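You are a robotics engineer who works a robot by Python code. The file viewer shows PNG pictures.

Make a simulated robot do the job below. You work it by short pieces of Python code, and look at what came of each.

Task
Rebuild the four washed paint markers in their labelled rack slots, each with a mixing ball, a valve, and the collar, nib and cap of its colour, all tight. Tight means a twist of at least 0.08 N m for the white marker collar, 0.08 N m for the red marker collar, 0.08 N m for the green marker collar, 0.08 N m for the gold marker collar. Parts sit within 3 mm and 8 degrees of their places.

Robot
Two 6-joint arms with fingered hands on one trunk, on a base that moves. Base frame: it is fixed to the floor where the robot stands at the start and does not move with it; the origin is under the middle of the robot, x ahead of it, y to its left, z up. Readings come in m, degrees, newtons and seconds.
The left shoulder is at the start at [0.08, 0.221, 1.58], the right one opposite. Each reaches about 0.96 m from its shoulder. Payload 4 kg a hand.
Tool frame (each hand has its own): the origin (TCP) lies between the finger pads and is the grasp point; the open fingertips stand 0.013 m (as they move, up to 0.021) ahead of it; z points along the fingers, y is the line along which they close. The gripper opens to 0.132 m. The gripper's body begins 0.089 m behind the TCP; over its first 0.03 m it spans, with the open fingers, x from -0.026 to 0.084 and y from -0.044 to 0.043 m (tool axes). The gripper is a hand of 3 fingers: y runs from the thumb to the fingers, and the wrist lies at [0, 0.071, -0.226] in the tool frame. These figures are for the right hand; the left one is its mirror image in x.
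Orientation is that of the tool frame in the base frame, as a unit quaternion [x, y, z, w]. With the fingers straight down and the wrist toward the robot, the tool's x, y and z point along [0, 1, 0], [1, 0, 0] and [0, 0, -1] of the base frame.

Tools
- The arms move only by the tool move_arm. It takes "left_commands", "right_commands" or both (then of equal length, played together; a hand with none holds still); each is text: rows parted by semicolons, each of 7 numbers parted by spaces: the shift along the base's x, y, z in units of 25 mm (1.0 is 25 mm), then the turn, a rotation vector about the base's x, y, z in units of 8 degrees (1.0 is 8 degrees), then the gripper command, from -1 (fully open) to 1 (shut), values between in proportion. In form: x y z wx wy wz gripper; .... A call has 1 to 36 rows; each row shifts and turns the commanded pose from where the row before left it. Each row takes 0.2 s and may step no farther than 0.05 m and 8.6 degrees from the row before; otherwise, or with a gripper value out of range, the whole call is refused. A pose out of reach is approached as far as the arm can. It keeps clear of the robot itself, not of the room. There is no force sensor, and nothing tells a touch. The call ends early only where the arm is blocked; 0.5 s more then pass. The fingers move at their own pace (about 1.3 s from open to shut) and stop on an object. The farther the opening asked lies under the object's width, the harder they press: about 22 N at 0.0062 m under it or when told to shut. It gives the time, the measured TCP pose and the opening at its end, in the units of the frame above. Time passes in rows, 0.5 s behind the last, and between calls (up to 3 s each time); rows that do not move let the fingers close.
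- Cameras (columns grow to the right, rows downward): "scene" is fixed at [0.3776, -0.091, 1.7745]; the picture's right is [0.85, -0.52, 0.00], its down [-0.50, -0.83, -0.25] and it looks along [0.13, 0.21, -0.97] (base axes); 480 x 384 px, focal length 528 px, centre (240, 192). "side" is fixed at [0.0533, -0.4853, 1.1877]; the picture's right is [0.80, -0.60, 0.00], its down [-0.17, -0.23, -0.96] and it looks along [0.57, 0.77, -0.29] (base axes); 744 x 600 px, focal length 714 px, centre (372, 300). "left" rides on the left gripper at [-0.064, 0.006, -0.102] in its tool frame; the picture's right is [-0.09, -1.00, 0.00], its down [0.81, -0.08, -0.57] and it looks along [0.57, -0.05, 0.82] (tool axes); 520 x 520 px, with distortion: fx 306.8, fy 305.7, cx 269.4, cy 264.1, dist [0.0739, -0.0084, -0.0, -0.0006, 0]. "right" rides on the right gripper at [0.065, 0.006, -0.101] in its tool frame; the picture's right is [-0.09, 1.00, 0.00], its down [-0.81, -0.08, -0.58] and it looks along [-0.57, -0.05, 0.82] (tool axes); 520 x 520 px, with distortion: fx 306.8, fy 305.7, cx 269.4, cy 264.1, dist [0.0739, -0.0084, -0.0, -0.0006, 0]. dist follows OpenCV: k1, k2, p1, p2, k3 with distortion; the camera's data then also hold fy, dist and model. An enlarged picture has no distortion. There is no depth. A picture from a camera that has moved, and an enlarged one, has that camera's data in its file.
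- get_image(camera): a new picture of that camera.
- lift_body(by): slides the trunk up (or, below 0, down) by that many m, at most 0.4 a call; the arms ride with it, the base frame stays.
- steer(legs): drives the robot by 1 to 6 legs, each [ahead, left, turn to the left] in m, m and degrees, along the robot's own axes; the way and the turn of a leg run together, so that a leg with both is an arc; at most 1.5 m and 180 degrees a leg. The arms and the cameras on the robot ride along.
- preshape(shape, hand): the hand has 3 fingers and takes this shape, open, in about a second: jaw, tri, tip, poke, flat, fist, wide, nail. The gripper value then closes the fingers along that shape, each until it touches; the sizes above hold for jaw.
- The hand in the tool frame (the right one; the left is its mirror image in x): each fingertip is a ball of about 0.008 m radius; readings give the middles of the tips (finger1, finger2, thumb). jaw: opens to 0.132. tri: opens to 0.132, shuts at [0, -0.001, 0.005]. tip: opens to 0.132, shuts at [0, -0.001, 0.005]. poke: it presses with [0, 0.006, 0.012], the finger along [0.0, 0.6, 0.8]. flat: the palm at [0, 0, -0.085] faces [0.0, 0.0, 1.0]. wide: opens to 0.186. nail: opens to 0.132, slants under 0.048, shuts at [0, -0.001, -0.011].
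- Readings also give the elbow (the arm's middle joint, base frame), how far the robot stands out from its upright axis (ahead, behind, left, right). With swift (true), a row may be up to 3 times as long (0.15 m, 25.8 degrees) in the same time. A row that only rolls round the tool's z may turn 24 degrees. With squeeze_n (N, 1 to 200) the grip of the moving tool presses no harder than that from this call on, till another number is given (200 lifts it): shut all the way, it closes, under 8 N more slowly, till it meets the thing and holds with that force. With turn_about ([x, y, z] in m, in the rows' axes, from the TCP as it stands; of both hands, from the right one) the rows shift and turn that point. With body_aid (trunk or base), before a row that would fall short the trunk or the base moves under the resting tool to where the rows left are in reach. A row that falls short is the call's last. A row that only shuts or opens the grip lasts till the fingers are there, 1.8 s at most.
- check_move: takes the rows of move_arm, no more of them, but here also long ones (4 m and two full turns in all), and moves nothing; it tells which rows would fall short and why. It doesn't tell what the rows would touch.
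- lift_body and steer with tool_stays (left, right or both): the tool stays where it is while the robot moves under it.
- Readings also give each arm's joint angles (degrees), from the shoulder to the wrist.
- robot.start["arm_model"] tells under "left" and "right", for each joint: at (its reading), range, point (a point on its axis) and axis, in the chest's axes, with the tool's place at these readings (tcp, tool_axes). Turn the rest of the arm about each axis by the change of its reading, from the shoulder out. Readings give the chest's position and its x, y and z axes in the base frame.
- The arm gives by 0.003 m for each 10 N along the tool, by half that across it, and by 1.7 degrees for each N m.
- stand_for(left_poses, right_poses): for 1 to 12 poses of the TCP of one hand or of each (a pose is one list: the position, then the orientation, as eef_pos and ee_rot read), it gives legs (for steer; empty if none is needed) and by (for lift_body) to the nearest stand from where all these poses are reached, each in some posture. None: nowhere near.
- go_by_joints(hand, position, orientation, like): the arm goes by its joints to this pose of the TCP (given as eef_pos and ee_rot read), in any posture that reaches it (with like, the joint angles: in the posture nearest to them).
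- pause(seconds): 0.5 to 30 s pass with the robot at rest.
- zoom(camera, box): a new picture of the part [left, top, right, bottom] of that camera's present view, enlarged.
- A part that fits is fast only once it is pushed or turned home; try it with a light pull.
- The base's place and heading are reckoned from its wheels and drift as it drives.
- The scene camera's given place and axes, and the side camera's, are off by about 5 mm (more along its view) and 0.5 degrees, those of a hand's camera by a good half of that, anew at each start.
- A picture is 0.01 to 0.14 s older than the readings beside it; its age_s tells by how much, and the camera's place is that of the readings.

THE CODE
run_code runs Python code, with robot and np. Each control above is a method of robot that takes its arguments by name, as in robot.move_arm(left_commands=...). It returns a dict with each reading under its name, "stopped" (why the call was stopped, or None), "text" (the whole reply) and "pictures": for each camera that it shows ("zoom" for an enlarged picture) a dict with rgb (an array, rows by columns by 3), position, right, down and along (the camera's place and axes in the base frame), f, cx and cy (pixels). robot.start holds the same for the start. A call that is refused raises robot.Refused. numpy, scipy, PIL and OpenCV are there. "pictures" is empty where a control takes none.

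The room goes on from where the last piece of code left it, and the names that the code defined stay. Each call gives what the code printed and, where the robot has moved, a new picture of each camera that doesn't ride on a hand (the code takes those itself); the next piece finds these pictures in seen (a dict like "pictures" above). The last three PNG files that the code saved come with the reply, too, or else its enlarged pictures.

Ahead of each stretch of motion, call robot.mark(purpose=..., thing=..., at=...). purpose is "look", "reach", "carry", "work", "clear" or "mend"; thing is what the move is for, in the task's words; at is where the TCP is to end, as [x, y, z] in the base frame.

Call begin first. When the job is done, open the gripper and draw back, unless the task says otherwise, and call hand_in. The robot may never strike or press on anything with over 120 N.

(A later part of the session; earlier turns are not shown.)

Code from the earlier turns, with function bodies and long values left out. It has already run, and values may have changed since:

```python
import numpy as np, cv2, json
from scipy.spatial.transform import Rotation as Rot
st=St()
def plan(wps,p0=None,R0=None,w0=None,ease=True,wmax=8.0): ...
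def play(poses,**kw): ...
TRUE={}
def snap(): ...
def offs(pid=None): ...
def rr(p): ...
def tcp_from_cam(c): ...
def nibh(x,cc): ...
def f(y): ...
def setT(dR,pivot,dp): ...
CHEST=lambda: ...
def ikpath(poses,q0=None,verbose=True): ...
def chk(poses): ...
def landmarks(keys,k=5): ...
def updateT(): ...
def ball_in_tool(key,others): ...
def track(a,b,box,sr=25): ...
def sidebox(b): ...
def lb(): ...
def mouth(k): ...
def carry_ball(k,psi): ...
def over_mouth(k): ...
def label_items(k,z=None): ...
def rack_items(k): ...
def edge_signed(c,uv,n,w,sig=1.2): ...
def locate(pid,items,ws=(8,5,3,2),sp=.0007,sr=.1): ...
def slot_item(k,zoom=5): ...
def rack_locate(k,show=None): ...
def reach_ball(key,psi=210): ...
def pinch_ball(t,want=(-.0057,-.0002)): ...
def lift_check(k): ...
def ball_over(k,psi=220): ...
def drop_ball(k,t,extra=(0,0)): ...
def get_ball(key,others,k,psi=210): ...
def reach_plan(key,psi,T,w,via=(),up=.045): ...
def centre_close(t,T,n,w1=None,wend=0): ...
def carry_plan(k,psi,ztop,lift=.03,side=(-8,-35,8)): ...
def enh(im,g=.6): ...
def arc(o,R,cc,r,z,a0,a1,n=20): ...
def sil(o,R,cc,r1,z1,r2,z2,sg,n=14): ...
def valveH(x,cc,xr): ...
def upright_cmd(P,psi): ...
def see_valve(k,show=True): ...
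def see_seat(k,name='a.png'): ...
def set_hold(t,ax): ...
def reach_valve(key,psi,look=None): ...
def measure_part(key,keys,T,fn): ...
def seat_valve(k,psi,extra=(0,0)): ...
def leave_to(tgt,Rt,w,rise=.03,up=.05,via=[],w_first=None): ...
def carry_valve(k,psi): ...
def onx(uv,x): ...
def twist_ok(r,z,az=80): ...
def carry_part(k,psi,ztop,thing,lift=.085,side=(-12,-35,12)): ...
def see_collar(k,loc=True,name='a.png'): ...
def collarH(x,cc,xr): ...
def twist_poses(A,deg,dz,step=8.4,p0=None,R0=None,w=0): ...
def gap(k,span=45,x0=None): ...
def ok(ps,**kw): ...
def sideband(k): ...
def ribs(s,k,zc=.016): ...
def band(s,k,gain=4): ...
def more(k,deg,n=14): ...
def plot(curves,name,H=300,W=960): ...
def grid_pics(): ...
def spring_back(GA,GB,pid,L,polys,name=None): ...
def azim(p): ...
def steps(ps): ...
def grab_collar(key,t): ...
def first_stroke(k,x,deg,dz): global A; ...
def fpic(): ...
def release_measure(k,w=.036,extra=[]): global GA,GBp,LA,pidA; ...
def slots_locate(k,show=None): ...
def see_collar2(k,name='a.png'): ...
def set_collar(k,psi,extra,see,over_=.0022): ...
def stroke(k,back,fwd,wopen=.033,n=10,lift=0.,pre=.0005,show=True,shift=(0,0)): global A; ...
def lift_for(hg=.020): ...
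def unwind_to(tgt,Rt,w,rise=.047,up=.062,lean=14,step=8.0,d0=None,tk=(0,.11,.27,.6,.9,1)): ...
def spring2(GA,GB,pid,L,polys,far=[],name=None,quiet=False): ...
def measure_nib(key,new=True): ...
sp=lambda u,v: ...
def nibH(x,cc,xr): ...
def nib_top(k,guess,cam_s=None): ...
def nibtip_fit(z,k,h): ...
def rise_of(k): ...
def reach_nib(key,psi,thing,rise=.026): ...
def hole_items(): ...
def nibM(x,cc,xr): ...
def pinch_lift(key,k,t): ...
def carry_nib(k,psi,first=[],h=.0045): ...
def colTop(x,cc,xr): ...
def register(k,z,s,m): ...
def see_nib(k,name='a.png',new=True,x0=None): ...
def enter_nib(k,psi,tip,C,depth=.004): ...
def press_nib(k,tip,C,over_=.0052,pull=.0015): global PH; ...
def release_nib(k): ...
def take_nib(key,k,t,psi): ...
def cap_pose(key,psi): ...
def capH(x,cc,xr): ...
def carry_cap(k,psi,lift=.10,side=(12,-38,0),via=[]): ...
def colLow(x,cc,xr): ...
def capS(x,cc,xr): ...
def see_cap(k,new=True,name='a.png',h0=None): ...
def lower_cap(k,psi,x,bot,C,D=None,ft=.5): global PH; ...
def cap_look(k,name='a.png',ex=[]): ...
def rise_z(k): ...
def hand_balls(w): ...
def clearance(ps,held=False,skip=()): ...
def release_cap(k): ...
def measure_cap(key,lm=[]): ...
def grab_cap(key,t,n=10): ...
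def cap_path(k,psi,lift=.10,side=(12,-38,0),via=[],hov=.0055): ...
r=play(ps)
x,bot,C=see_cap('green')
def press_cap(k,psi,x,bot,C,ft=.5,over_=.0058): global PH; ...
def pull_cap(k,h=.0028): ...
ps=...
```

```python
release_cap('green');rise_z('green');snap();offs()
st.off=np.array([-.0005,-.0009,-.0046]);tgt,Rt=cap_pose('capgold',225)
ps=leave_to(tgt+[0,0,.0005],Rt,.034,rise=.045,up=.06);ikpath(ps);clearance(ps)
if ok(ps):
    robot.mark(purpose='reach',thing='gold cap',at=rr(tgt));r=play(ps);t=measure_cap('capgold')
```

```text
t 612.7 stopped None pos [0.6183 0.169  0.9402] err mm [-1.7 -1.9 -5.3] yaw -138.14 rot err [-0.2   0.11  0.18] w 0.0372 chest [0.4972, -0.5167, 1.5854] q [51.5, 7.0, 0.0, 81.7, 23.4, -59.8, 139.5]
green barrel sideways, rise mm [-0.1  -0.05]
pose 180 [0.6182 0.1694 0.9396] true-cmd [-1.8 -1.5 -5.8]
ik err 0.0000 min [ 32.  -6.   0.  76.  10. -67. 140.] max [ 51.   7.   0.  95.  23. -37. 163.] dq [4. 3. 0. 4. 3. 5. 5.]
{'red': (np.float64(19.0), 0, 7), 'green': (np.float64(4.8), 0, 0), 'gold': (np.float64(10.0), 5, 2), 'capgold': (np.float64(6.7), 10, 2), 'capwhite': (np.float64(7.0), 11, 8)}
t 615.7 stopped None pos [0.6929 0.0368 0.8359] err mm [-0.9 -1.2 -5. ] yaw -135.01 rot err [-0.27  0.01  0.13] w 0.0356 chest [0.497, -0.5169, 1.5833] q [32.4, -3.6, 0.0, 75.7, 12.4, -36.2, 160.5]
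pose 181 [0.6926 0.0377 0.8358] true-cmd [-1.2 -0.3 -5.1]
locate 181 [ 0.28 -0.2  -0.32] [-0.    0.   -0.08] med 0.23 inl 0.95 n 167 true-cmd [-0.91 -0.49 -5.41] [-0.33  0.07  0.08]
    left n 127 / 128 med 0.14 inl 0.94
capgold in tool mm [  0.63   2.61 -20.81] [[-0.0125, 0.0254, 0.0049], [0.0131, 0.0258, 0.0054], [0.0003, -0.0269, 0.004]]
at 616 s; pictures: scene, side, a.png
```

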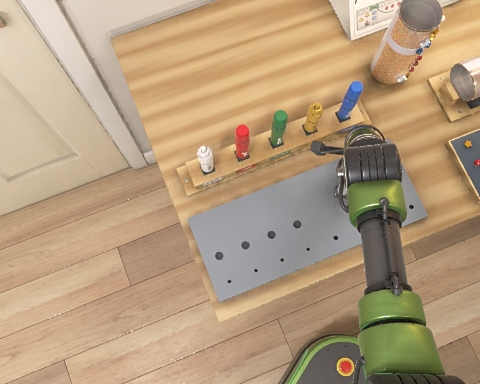

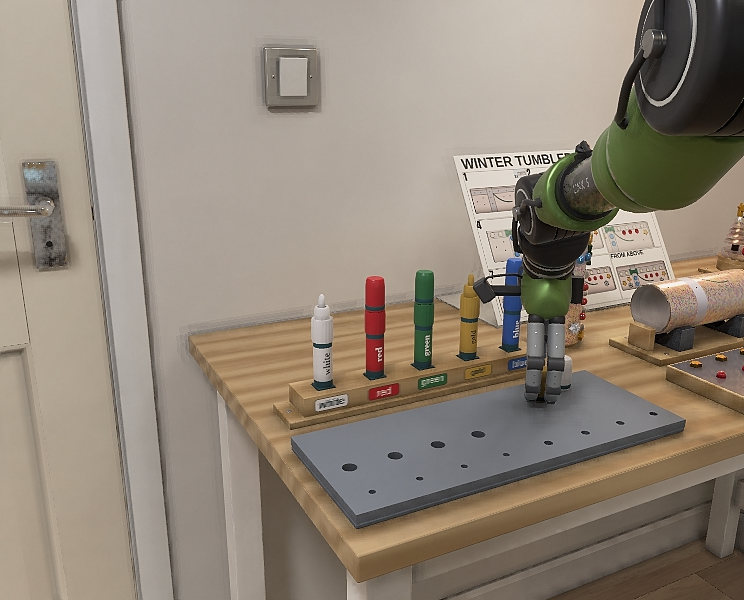

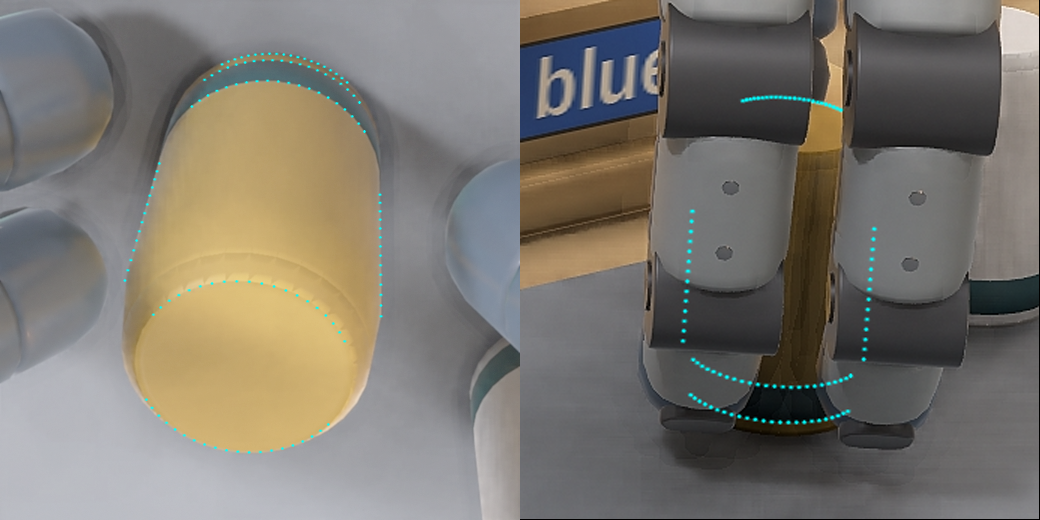

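```python
grab_cap('capgold',t)
ps=cap_path('gold',222,side=(8,-38,0))
```

```text
shift [ 0.45 -0.44  0.31]
t 617.7 stopped None pos [0.6951 0.0358 0.8344] err mm [ 0.9 -1.8 -6.8] yaw -135.01 rot err [-0.27  0.01  0.13] w 0.0159 chest [0.497, -0.5169, 1.5832] q [32.1, -3.7, 0.0, 75.8, 12.2, -36.1, 160.9]
[[-0.0119, 0.0159, 0.0047], [0.0114, 0.014, 0.005], [-0.0007, -0.0169, 0.0038]]
pose 182 [0.6939 0.0359 0.835 ] true-cmd [-0.3 -1.7 -6.2]
    left n 95 / 100 med 0.17 inl 0.96
[ 0.6918  0.0353  0.8566  0.1714 -0.3019] [ -1.02   3.06 -21.43] [ 0.002  0.06  -0.998]
[[   5.6 -120.  -119.1]
 [   5.6 -120.  -110.8]
 [   5.6 -120.   -86.2]
 [   5.6 -120.   -61.6]
 [   5.4 -116.9  -37.3]
 [   4.6 -101.   -12.2]
 [   3.3  -72.9    7.6]
 [   1.8  -43.4   25.1]
 [   1.   -23.4   28.3]
 [   0.2   -5.8   26.6]
 [   0.     0.    19.3]
 [   0.     0.    11.4]
 [   0.     0.     3.5]
 [   0.     0.     0. ]
 [   0.     0.     0. ]]
ik err 0.0000 min [ 32.  -7.   0.  78.   9. -64. 152.] max [ 42.   8.   0.  98.  16. -38. 165.] dq [3. 4. 0. 6. 2. 5. 3.]
{'gold': (np.float64(9.7), 10, 22), 'capwhite': (np.float64(7.7), 0, 11)}
True
at 618 s; pictures: scene, side, a.png
```

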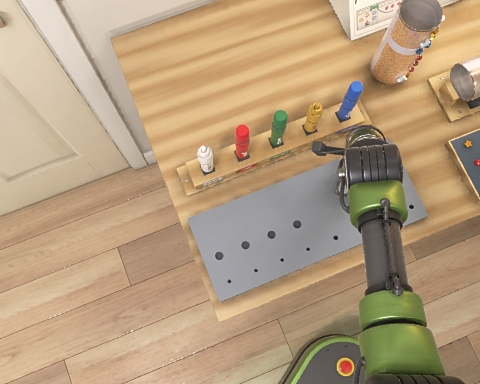

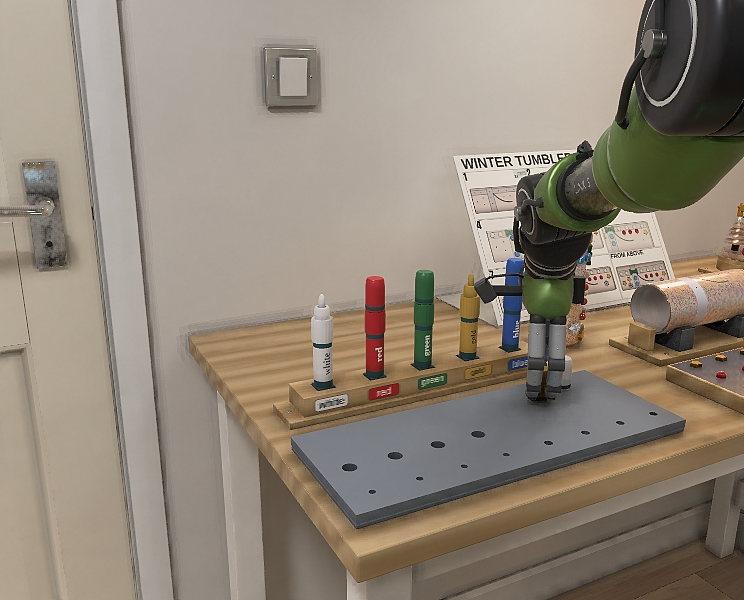

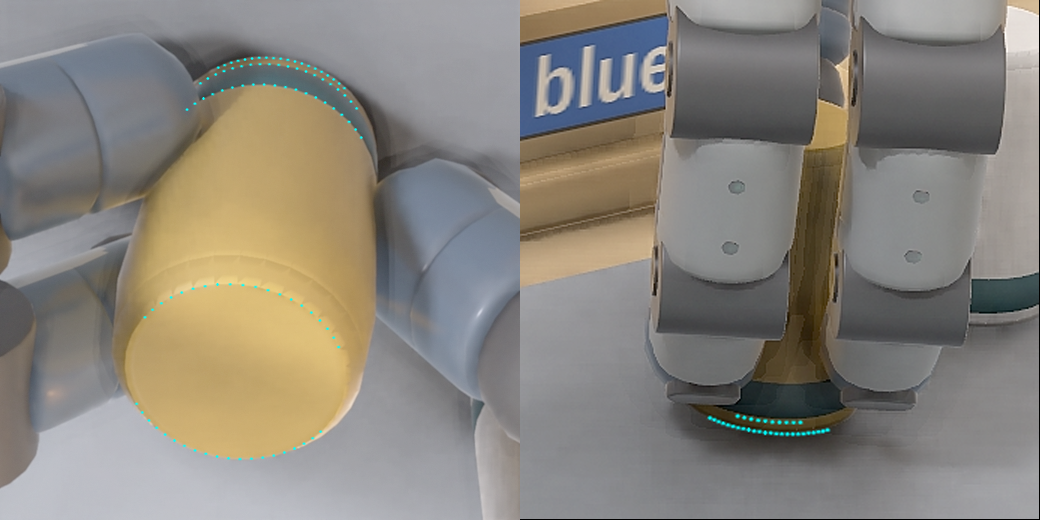

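```python
robot.mark(purpose='carry',thing='gold cap',at=rr(ps[-1][0]));r=play(ps);print(r['left_fingertips'])
x,bot,C=see_cap('gold')
```

```text
t 621.0 stopped None pos [0.6904 0.1577 0.9604] err mm [ 1.7  0.1 -4.2] yaw -137.84 rot err [-0.24  0.04  0.27] w 0.0163 chest [0.4964, -0.517, 1.5835] q [41.7, 7.9, 0.0, 83.9, 16.5, -58.4, 151.5]
[[-0.0119, 0.0159, 0.0047], [0.0114, 0.014, 0.005], [0.0001, -0.0166, 0.004]]
pose 183 [0.6894 0.1578 0.9596] true-cmd [ 0.8  0.3 -4.9]
locate 183 [-0.43 -0.46 -0.15] [-0.02  0.03  0.04] med 0.13 inl 1.00 n 96 true-cmd [ 0.37 -0.15 -5.1 ] [-0.23  0.15  0.35]
    left n 154 / 160 med 0.23 inl 0.87
    side n 145 / 150 med 0.27 inl 0.81
hand [ 0.03 -0.17 -0.24] collar [0.33 0.   0.  ] side [-0.31  0.22]
cap tilt [ 0.1  -0.05] bottom-collar top mm [0.07 1.26 6.57] ht [ -1.18   3.39 -21.61] [-0.001  0.062 -0.998]
at 621 s; pictures: scene, side, a.png
```

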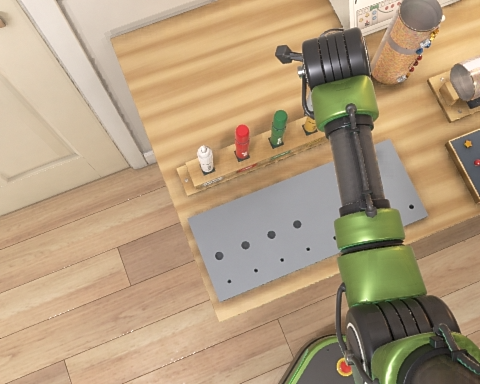

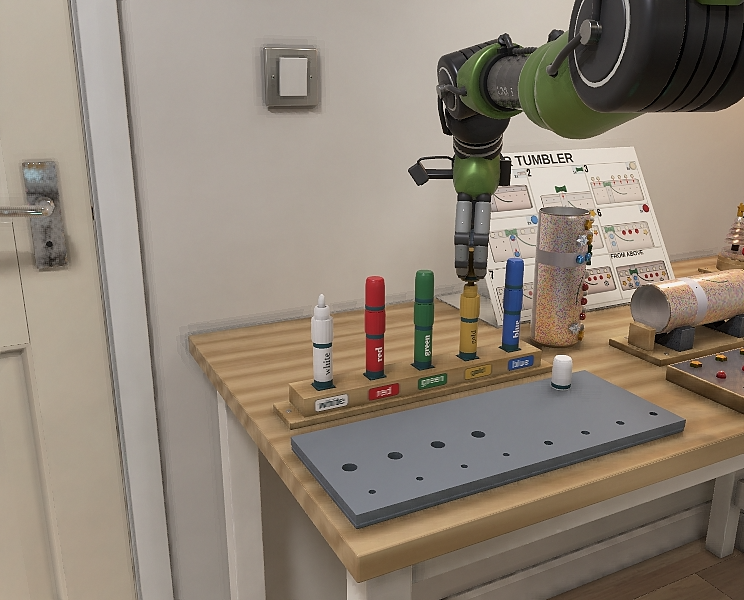

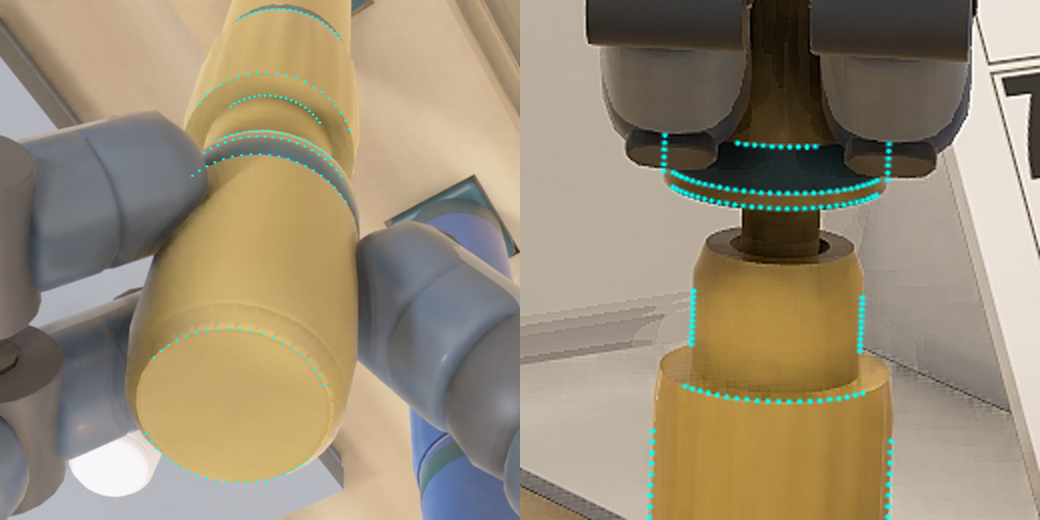

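```python
lower_cap('gold',222,x,bot,C,ft=0);z,s=cap_look('gold');rise_z('gold')
```

```text
shift [-0.07 -1.26  0.  ] PH [0.6886 0.1563 0.9432]
t 622.4 stopped None pos [0.6897 0.1556 0.9445] err mm [ 1.1 -0.7 -4.6] yaw -137.88 rot err [-0.24  0.05  0.23] w 0.0163 chest [0.4964, -0.5171, 1.5835] q [41.6, 8.0, 0.0, 81.1, 16.9, -55.8, 150.7]
[[-0.0119, 0.0159, 0.0047], [0.0114, 0.014, 0.005], [0.0001, -0.0166, 0.004]]
pose 184 [0.6891 0.1549 0.9439] true-cmd [ 0.5 -1.4 -5.1]
gold barrel sideways, rise mm [0.01 0.01]
at 622 s; pictures: scene, side, a.png
```

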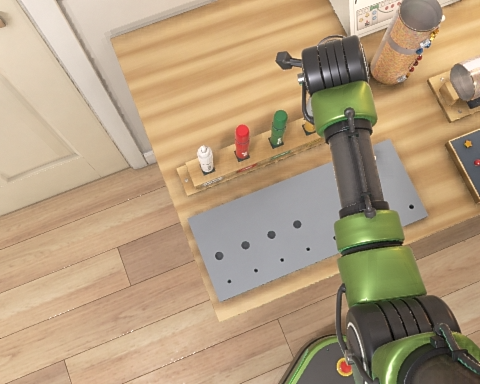

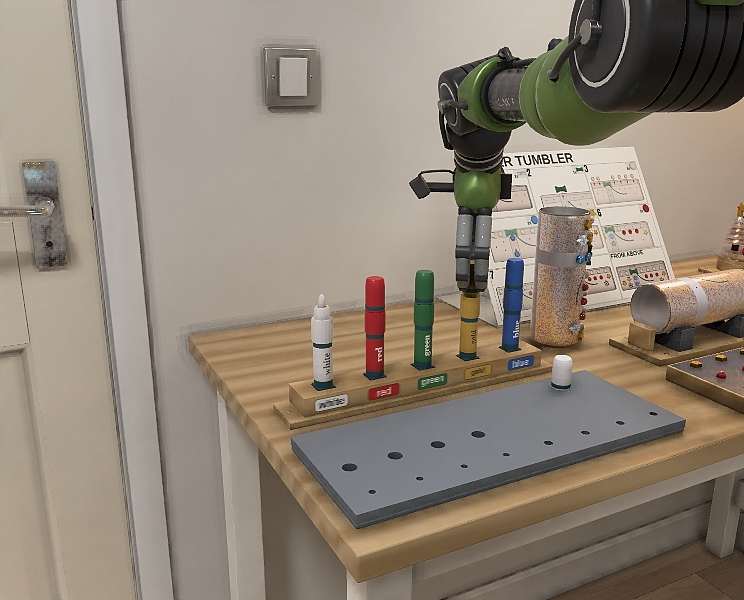

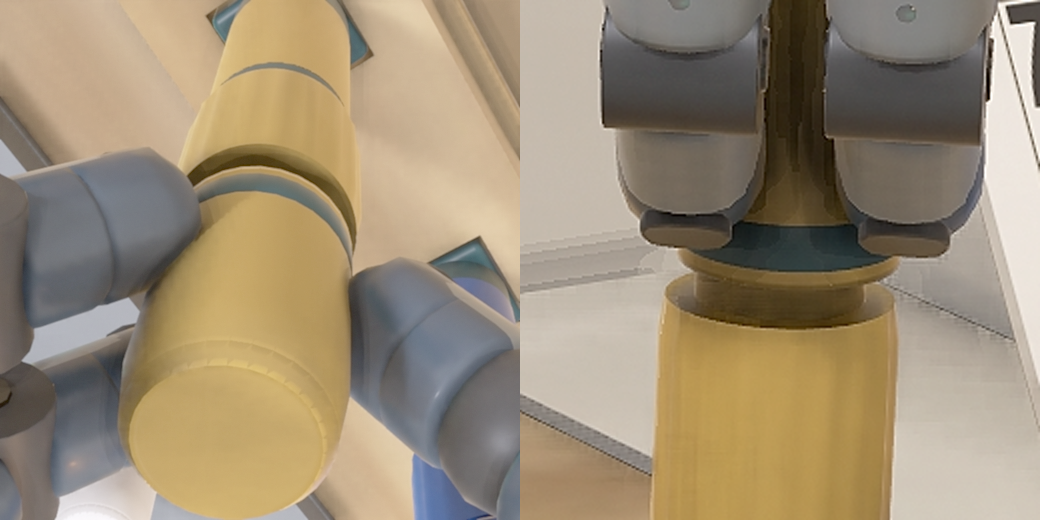

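```python
PH=PH+[-.0005,.0002,.0004]
robot.mark(purpose='work',thing='gold cap',at=rr(PH-[0,0,.0058]))
r=play([(PH+[0,0,h],st.R,0) for h in(.003,.0005,-.0015,-.0038,-.0058,-.0058)],squeeze_n=14);print(r['left_fingertips'])
rise_z('gold');z,s=cap_look('gold')
```

```text
t 623.7 stopped None pos [0.6895 0.1559 0.9384] err mm [ 1.4 -0.6  0.5] yaw -137.73 rot err [ 0.08 -0.09  0.37] w 0.0163 chest [0.4958, -0.5177, 1.5842] q [41.6, 8.3, 0.0, 79.5, 17.2, -54.4, 150.2]
[[-0.0119, 0.0148, 0.004], [0.0115, 0.0127, 0.0051], [0.0001, -0.0166, 0.004]]
gold barrel sideways, rise mm [-0.06 -0.13]
pose 185 [0.6886 0.1556 0.9378] true-cmd [ 0.5 -0.9 -0.1]
at 624 s; pictures: scene, side, a.png
```

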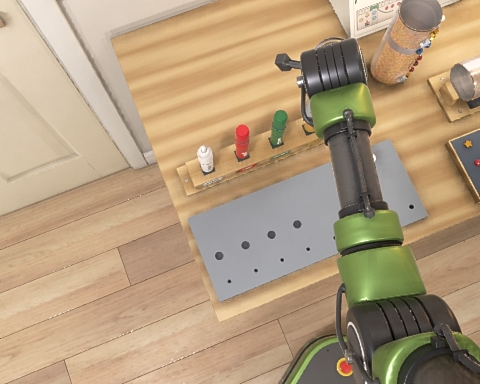

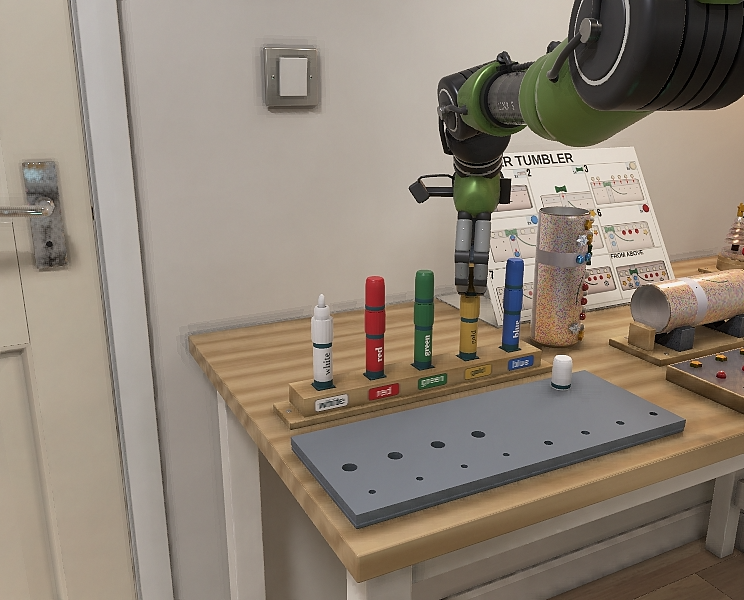

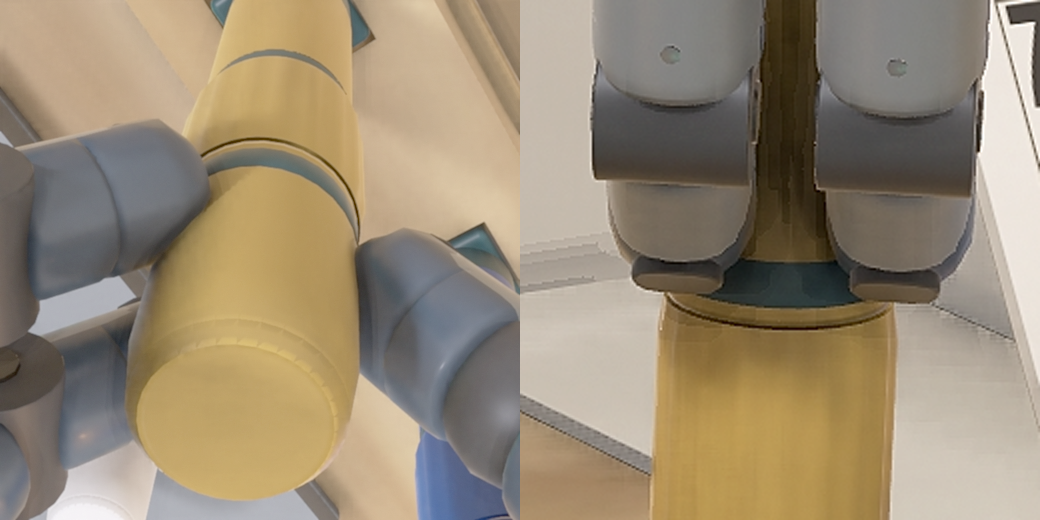

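```python
y=pull_cap('gold');offs()
for psi in(205,212,218):
    tgt,Rt=cap_pose('capwhite',psi);ps=leave_to(tgt,Rt,.036,rise=.045,up=.07);print(psi);ikpath(ps);clearance(ps,skip=('gold',))
```

```text
t 624.7 stopped None pos [0.6876 0.1552 0.9416] err mm [-0.5 -1.3 -4.9] yaw -137.73 rot err [-0.13  0.    0.38] w 0.0162 chest [0.4978, -0.5168, 1.5838] q [41.7, 7.9, 0.0, 80.9, 17.1, -55.5, 150.5]
gold barrel sideways, rise mm [0.06 2.33]
pose 186 [0.6878 0.1555 0.9416] true-cmd [-0.3 -1.  -4.8]
205
ik err 0.0000 min [ 29.   0.   0.  69.  13. -64. 136.] max [ 42.   8.   0.  93.  26. -42. 157.] dq [3. 3. 0. 5. 3. 3. 6.]
{'green': (np.float64(23.5), 0, 7), 'blue': (np.float64(16.6), 5, 8), 'capwhite': (np.float64(7.6), 10, 2)}
212
ik err 0.0000 min [ 28.  -0.   0.  70.  13. -64. 147.] max [ 42.   8.   0.  93.  20. -39. 157.] dq [3. 3. 0. 5. 2. 5. 3.]
{'green': (np.float64(23.5), 0, 7), 'blue': (np.float64(16.1), 5, 8), 'capwhite': (np.float64(7.6), 10, 2)}
218
ik err 0.0000 min [ 27.  -1.   0.  70.  12. -64. 151.] max [ 42.   8.   0.  93.  17. -37. 160.] dq [3. 3. 0. 5. 2. 5. 3.]
{'green': (np.float64(23.5), 0, 7), 'blue': (np.float64(15.8), 5, 8), 'capwhite': (np.float64(7.6), 10, 2)}
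at 625 s; pictures: scene, side, a.png
```

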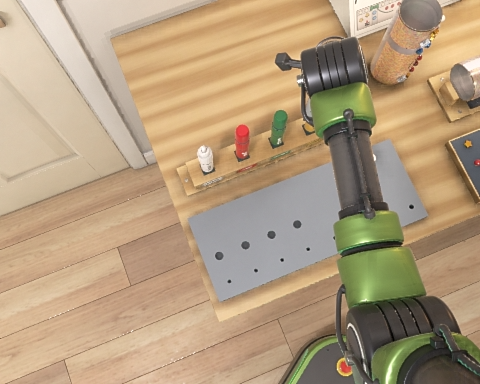

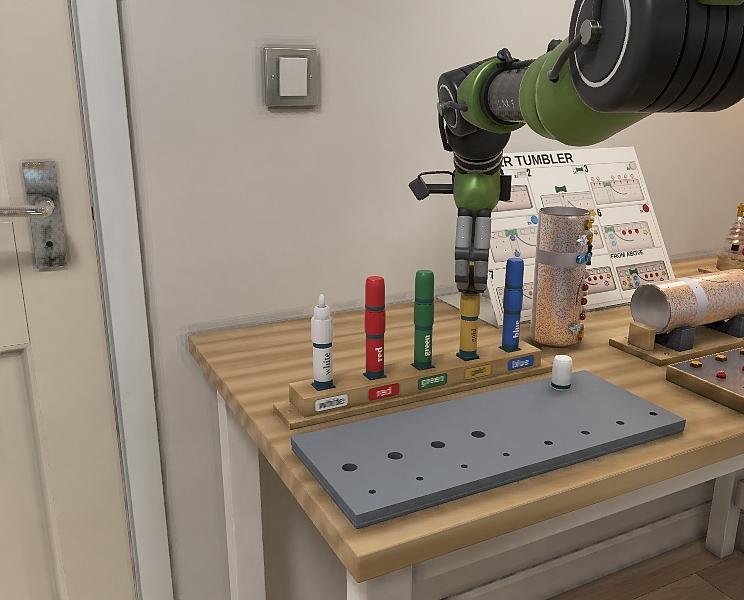

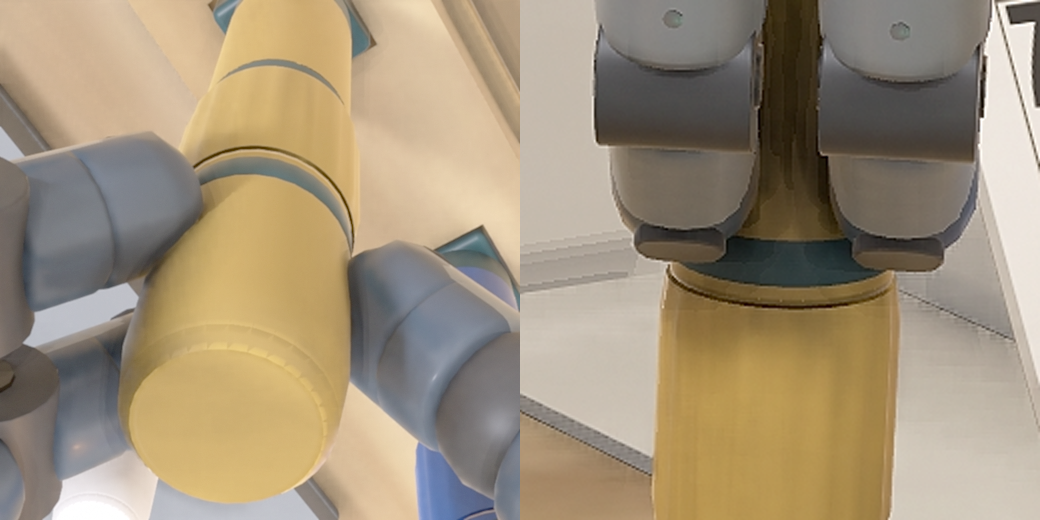

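```python
release_cap('gold');rise_z('gold');snap();offs()
st.off=np.array([-.0006,-.0008,-.0050]);tgt,Rt=cap_pose('capwhite',218)
ps=leave_to(tgt+[0,0,.0007],Rt,.036,rise=.048,up=.08);ikpath(ps);clearance(ps);print(np.array([p for p,_,_ in ps]))
sv=(st.p,st.R,st.w);st.p,st.R,st.w=ps[5];clearance(ps[6:]);st.p,st.R,st.w=sv;print(ok(ps))
```

```text
t 626.1 stopped None pos [0.6895 0.1565 0.9401] err mm [ 1.4  0.  -4.2] yaw -137.73 rot err [-0.08  0.11  0.37] w 0.0365 chest [0.4979, -0.5167, 1.5838] q [41.7, 8.0, 0.0, 80.4, 17.1, -55.1, 150.4]
gold barrel sideways, rise mm [-0.09 -0.11]
pose 187 [0.6881 0.1557 0.94  ] true-cmd [ 0.1 -0.8 -4.2]
ik err 0.0000 min [ 27.  -1.   0.  71.  12. -64. 151.] max [ 42.   8.   0.  93.  17. -37. 160.] dq [4. 3. 0. 5. 2. 5. 3.]
{'green': (np.float64(20.1), 0, 7), 'gold': (np.float64(6.1), 2, 2), 'blue': (np.float64(10.4), 5, 2), 'capwhite': (np.float64(7.6), 10, 2)}
[[0.6881 0.1565 0.9518]
 [0.6881 0.1565 0.9655]
 [0.6881 0.1564 0.9793]
 [0.6925 0.1475 0.9919]
 [0.7055 0.1214 0.9889]
 [0.7196 0.0928 0.9663]
 [0.733  0.0659 0.9411]
 [0.7414 0.0489 0.9134]
 [0.7433 0.0451 0.8943]
 [0.7434 0.0448 0.8747]
 [0.7434 0.0448 0.8551]
 [0.7434 0.0448 0.8451]
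 [0.7434 0.0448 0.8416]
 [0.7434 0.0448 0.8416]]
{'gold': (np.float64(27.7), 4, 18), 'blue': (np.float64(12.6), 0, 8), 'capwhite': (np.float64(7.6), 4, 2)}
True
at 626 s; pictures: scene, side, 1701_zoom.png
```

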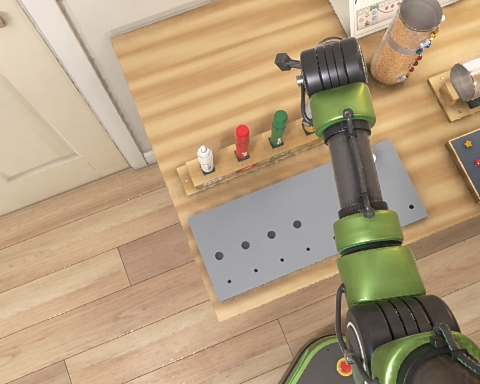

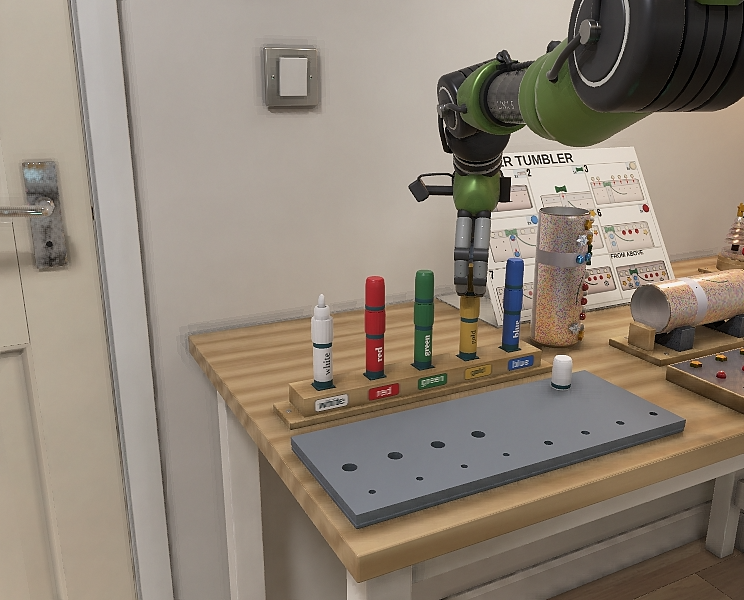

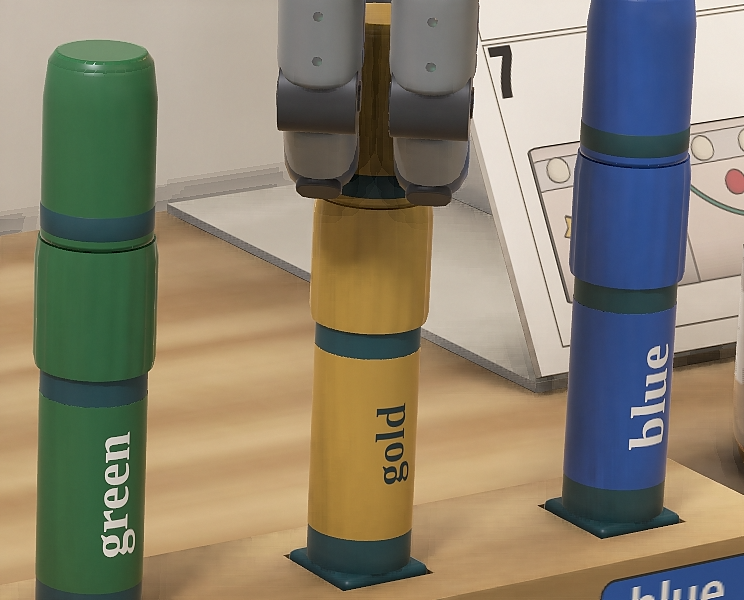

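```python
tg=tgt+[0,0,.0007];a=st.p+[0,0,.048]
ps=plan([dict(p=a,v=.014,r=.014),dict(p=a+[.006,-.052,0],v=.03,r=.022),dict(p=tg+[0,0,.075],R=Rt,v=.04,r=.035),dict(p=tg+[0,0,.01],v=.02),dict(p=tg,v=.008)]);ps+=[ps[-1]]
ikpath(ps);clearance(ps)
if ok(ps):
    robot.mark(purpose='reach',thing='white cap',at=rr(tg));r=play(ps);t=measure_cap('capwhite')
```

```text
ik err 0.0000 min [ 27.  -1.   0.  71.  12. -64. 151.] max [ 42.   8.   0.  95.  17. -37. 160.] dq [4. 4. 0. 5. 1. 6. 3.]
{'green': (np.float64(20.1), 0, 7), 'gold': (np.float64(6.1), 2, 2), 'blue': (np.float64(19.9), 6, 8), 'capwhite': (np.float64(7.6), 10, 2)}
t 629.1 stopped None pos [0.743  0.044  0.8376] err mm [-0.4 -0.7 -4. ] yaw -141.94 rot err [-0.39  0.24  0.43] w 0.0372 chest [0.4981, -0.5171, 1.5838] q [27.3, 2.1, 0.0, 69.8, 13.8, -36.7, 157.8]
pose 188 [0.7424 0.0439 0.8373] true-cmd [-1.  -0.9 -4.3]
locate 188 [0.7 0.3 0.3] [0.02 0.01 0.  ] med 0.22 inl 0.92 n 123 true-cmd [-0.28 -0.57 -3.95] [-0.33  0.36  0.38]
    left n 121 / 128 med 0.19 inl 0.93
capwhite in tool mm [ -0.02   2.98 -18.72] [[-0.0122, 0.0256, 0.0047], [0.0118, 0.026, 0.0045], [0.0, -0.0268, 0.0043]]
at 629 s; pictures: scene, side, a.png
```

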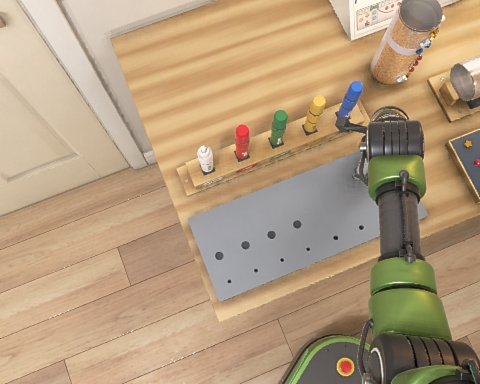

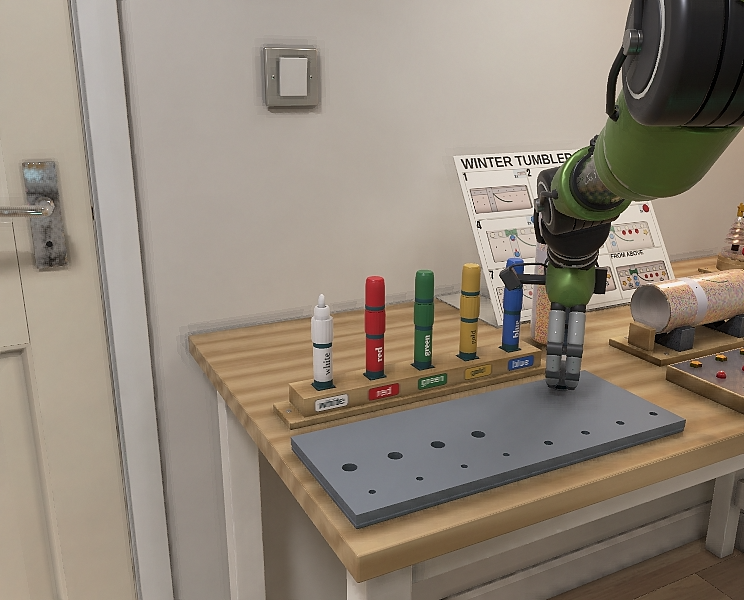

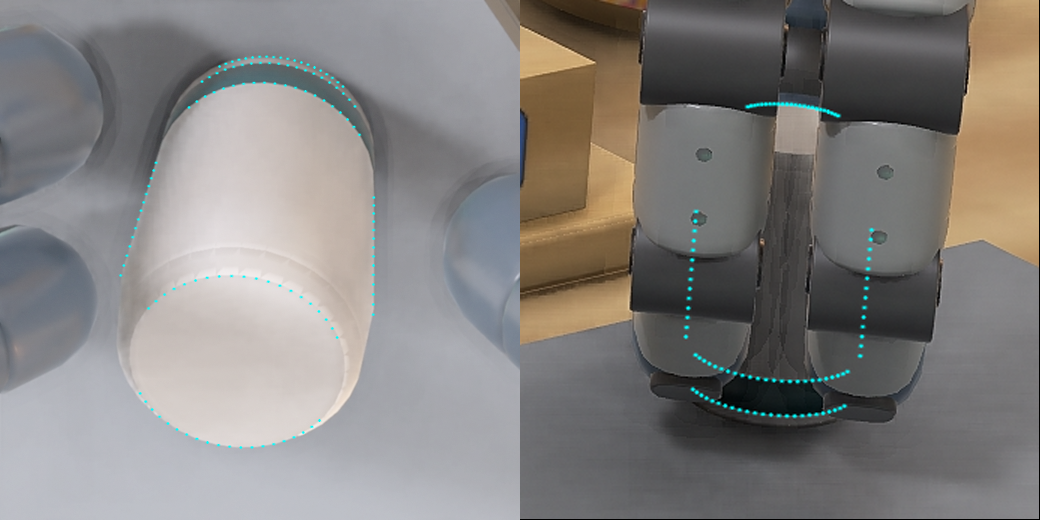

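```python
grab_cap('capwhite',t)
ps=cap_path('white',226,lift=.11,side=(30,-36,0))
```

```text
shift [-0.33 -0.23 -0.26]
t 630.7 stopped None pos [0.7428 0.0437 0.8374] err mm [-0.6 -1.  -4.2] yaw -141.94 rot err [-0.24  0.29  0.42] w 0.0172 chest [0.4981, -0.5171, 1.5838] q [27.2, 2.1, 0.0, 69.8, 13.7, -36.7, 157.8]
[[-0.0123, 0.0149, 0.0045], [0.012, 0.0142, 0.005], [-0.0004, -0.0168, 0.0023]]
pose 189 [0.7422 0.0437 0.8371] true-cmd [-1.2 -1.1 -4.5]
    left n 91 / 100 med 0.24 inl 0.96
[ 0.7405  0.0433  0.8569 -0.0404 -0.8792] [ -0.74   2.72 -19.64] [-0.011  0.071 -0.997]
[[ 261.4 -147.2 -119.6]
 [ 261.4 -147.2 -111.9]
 [ 261.4 -147.2  -88.2]
 [ 261.4 -147.2  -64.2]
 [ 260.9 -146.9  -40.2]
 [ 250.9 -142.5  -18.1]
 [ 222.7 -129.8   -6.7]
 [ 192.5 -116.2   -1.1]
 [ 162.3 -102.7    4.5]
 [ 132.1  -89.1   10. ]
 [ 101.9  -75.6   15.6]
 [  71.7  -62.    21.1]
 [  41.5  -48.5   26.7]
 [  20.4  -32.9   28.9]
 [  10.9  -18.6   27.8]
 [   2.2   -3.8   26.2]
 [   0.     0.    18.8]
 [   0.     0.    11.1]
 [   0.     0.     3.5]
 [   0.     0.     0. ]
 [   0.     0.     0. ]]
ik err 0.0000 min [ 27.  -4.   0.  72.  11. -73. 127.] max [ 69.   8.   0. 100.  28. -38. 162.] dq [5. 2. 0. 6. 2. 4. 4.]
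{'white': (np.float64(9.2), 16, 22), 'red': (np.float64(16.9), 12, 2), 'green': (np.float64(26.0), 10, 2), 'gold': (np.float64(27.9), 0, 18)}
True
at 631 s; pictures: scene, side, a.png
```

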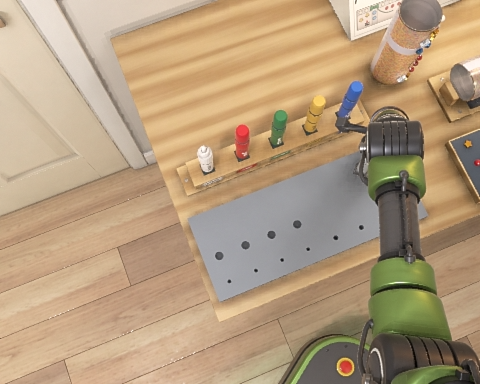

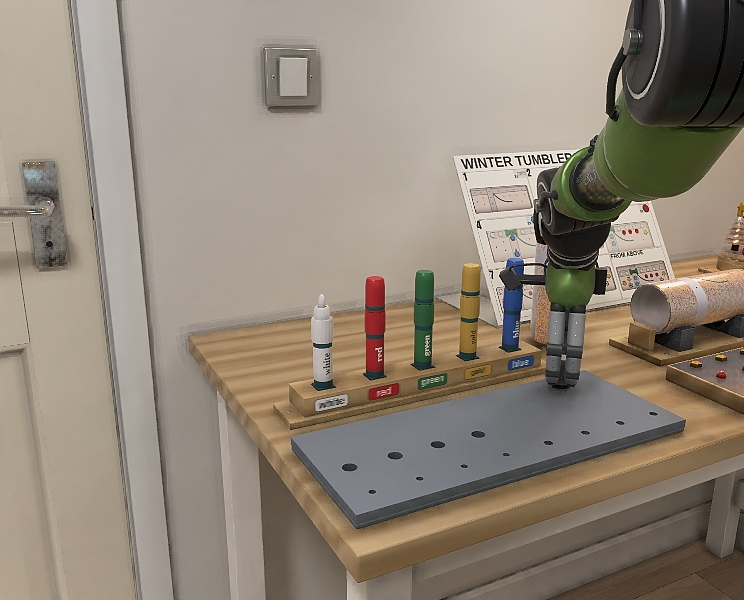

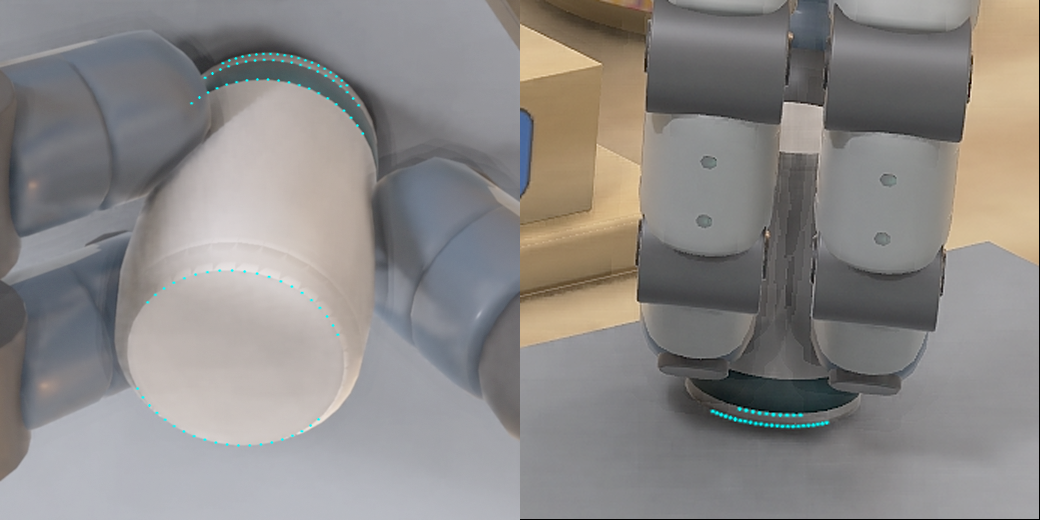

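```python
ps=cap_path('white',226,lift=.115,side=(22,-42,0))
robot.mark(purpose='carry',thing='white cap',at=rr(ps[-1][0]));r=play(ps);print(r['left_fingertips'])
x,bot,C=see_cap('white')
```

```text
[[ 261.4 -147.2 -119.5]
 [ 261.4 -147.2 -111.5]
 [ 261.4 -147.2  -87. ]
 [ 261.4 -147.2  -62.6]
 [ 261.2 -147.1  -38.2]
 [ 253.  -143.7  -15.8]
 [ 224.5 -131.9   -3. ]
 [ 193.2 -118.9    1.9]
 [ 162.  -106.     6.8]
 [ 130.7  -93.1   11.8]
 [  99.5  -80.1   16.7]
 [  68.3  -67.2   21.6]
 [  37.   -54.3   26.5]
 [  14.2  -37.8   28.9]
 [   7.1  -21.8   27.9]
 [   1.7   -5.2   26.4]
 [   0.     0.    19.1]
 [   0.     0.    11.3]
 [   0.     0.     3.5]
 [   0.     0.     0. ]
 [   0.     0.     0. ]]
ik err 0.0000 min [ 27.  -4.   0.  72.  11. -73. 127.] max [ 69.   8.   0. 101.  28. -38. 162.] dq [5. 3. 0. 6. 2. 4. 4.]
{'white': (np.float64(9.6), 16, 22), 'red': (np.float64(21.4), 12, 2), 'gold': (np.float64(27.9), 0, 18)}
True
t 635.3 stopped None pos [0.4817 0.1919 0.9611] err mm [-0.3  0.  -4.3] yaw -134.24 rot err [-0.22 -0.09  0.14] w 0.016 chest [0.4962, -0.5158, 1.5846] q [69.3, 7.4, 0.0, 84.6, 28.1, -68.1, 126.9]
[[-0.0123, 0.0149, 0.0045], [0.012, 0.0142, 0.005], [-0.0002, -0.0166, 0.004]]
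pose 190 [0.4806 0.1919 0.9604] true-cmd [-1.4 -0.1 -4.9]
locate 190 [ 1.12 -0.3   0.15] [-0.01 -0.05  0.01] med 0.12 inl 0.99 n 68 true-cmd [-0.31 -0.37 -4.77] [-0.27 -0.06  0.14]
    left n 137 / 160 med 0.19 inl 0.80
    side n 145 / 150 med 0.47 inl 0.67
hand [-0.75 -0.34 -1.38] collar [-0.19  0.02  0.  ] side [0.36 0.43]
cap tilt [-0.92 -0.76] bottom-collar top mm [0.46 0.19 4.48] ht [ -1.26   2.6  -19.57] [-0.026  0.064 -0.998]
at 635 s; pictures: scene, side, a.png
```

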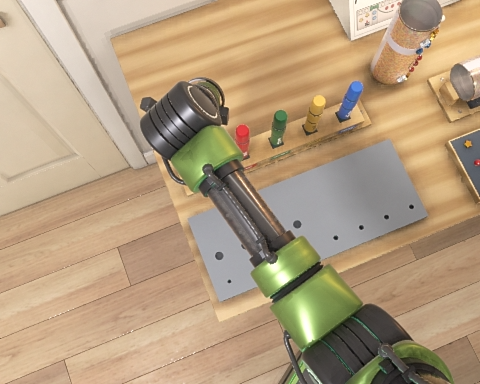

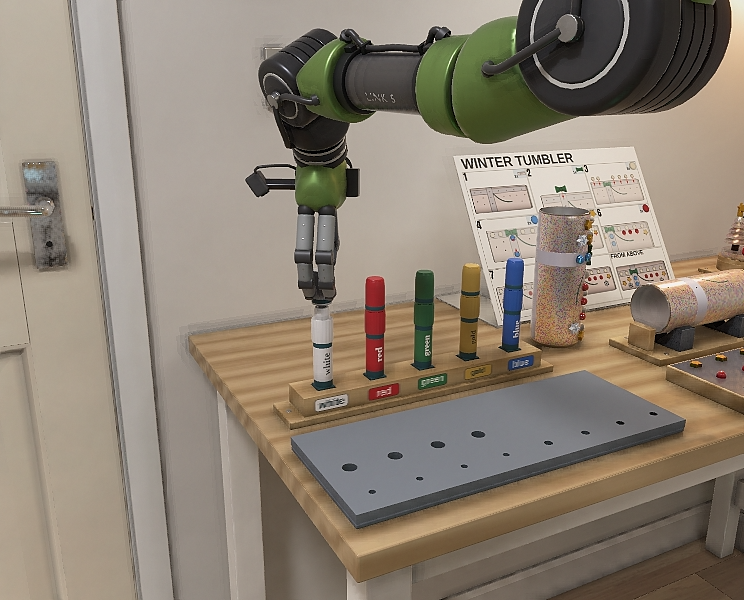

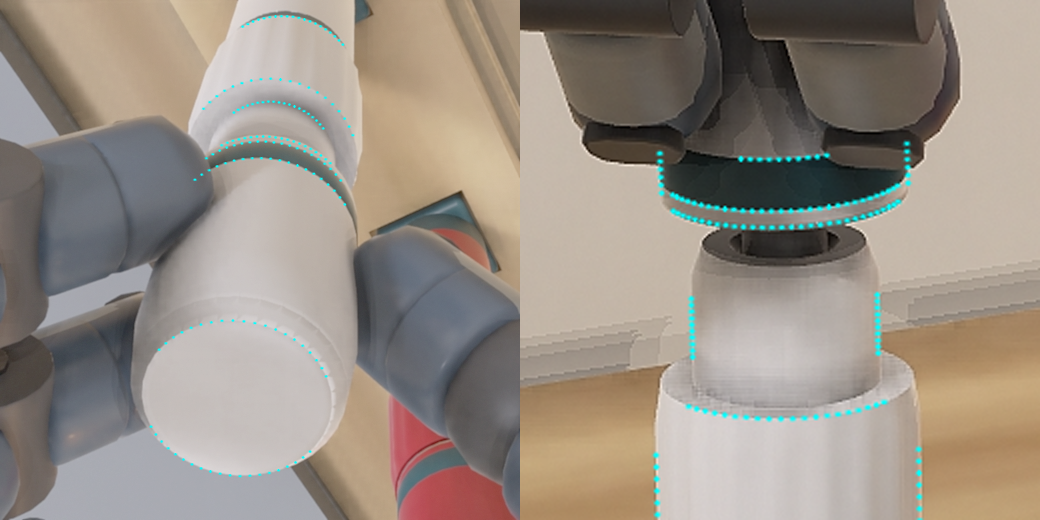

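```python
z,s=press_cap('white',226,x,bot,C,over_=.0056)
```

```text
shift [-0.33 -0.35 -0.  ] PH [0.4817 0.1916 0.9461]
t 637.6 stopped None pos [0.4817 0.1913 0.94  ] err mm [ 0.  -0.2 -0.5] yaw -134.03 rot err [-0.31  0.13  0.23] w 0.0155 chest [0.4955, -0.5171, 1.5832] q [68.9, 7.6, 0.0, 80.9, 28.3, -64.4, 125.2]
[[-0.0118, 0.0143, 0.0047], [0.012, 0.0142, 0.005], [0.0, -0.0155, 0.003]]
white barrel sideways, rise mm [0.5  0.22]
pose 191 [0.4816 0.1913 0.9405] true-cmd [-0.1 -0.2  0. ]
at 638 s; pictures: scene, side, a.png
```

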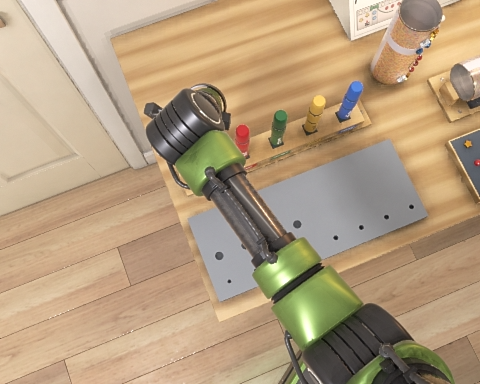

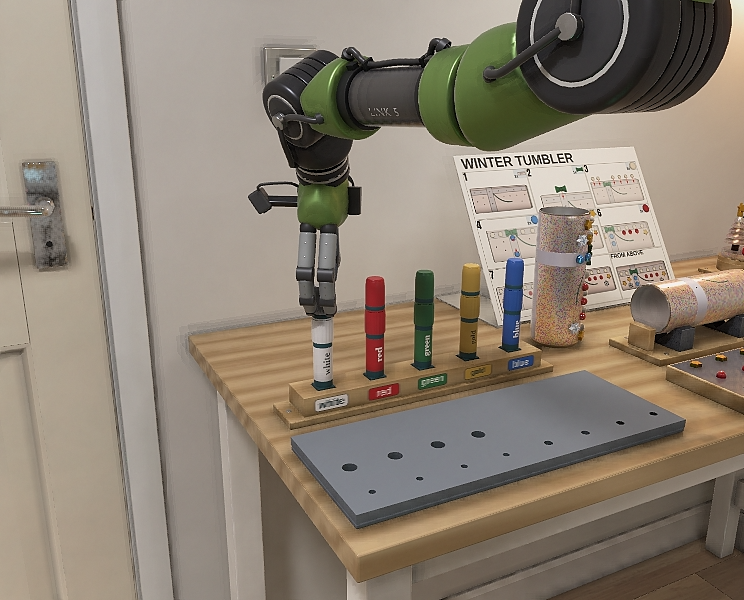

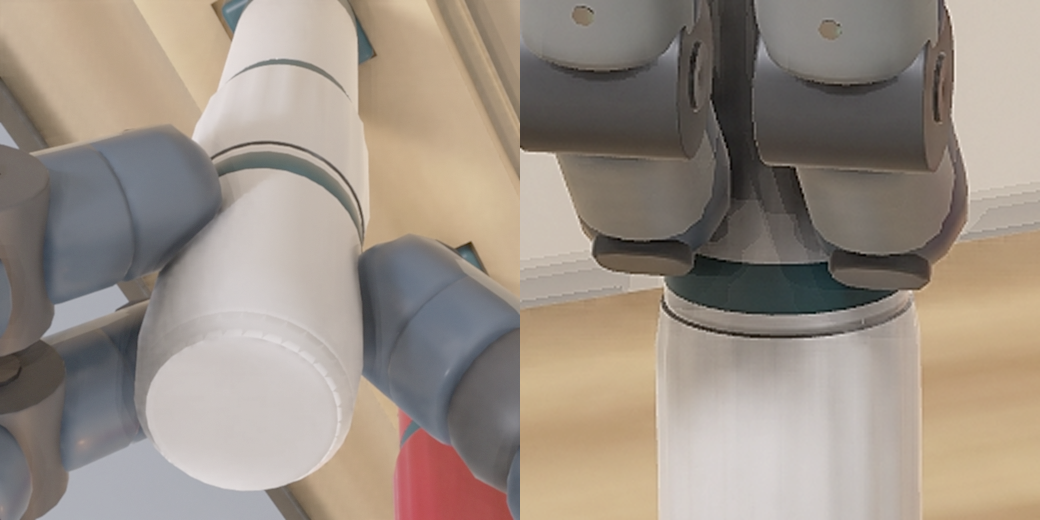

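```python
y=pull_cap('white')
```

```text
t 638.5 stopped None pos [0.4823 0.1905 0.9432] err mm [ 0.6 -1.  -5.7] yaw -134.13 rot err [-0.35  0.02  0.13] w 0.0156 chest [0.4974, -0.5153, 1.5835] q [69.0, 7.3, 0.0, 81.9, 28.2, -65.2, 125.6]
white barrel sideways, rise mm [0.42 1.47]
pose 192 [0.482  0.1908 0.9432] true-cmd [ 0.3 -0.7 -5.7]
at 639 s; pictures: scene, side, a.png
```

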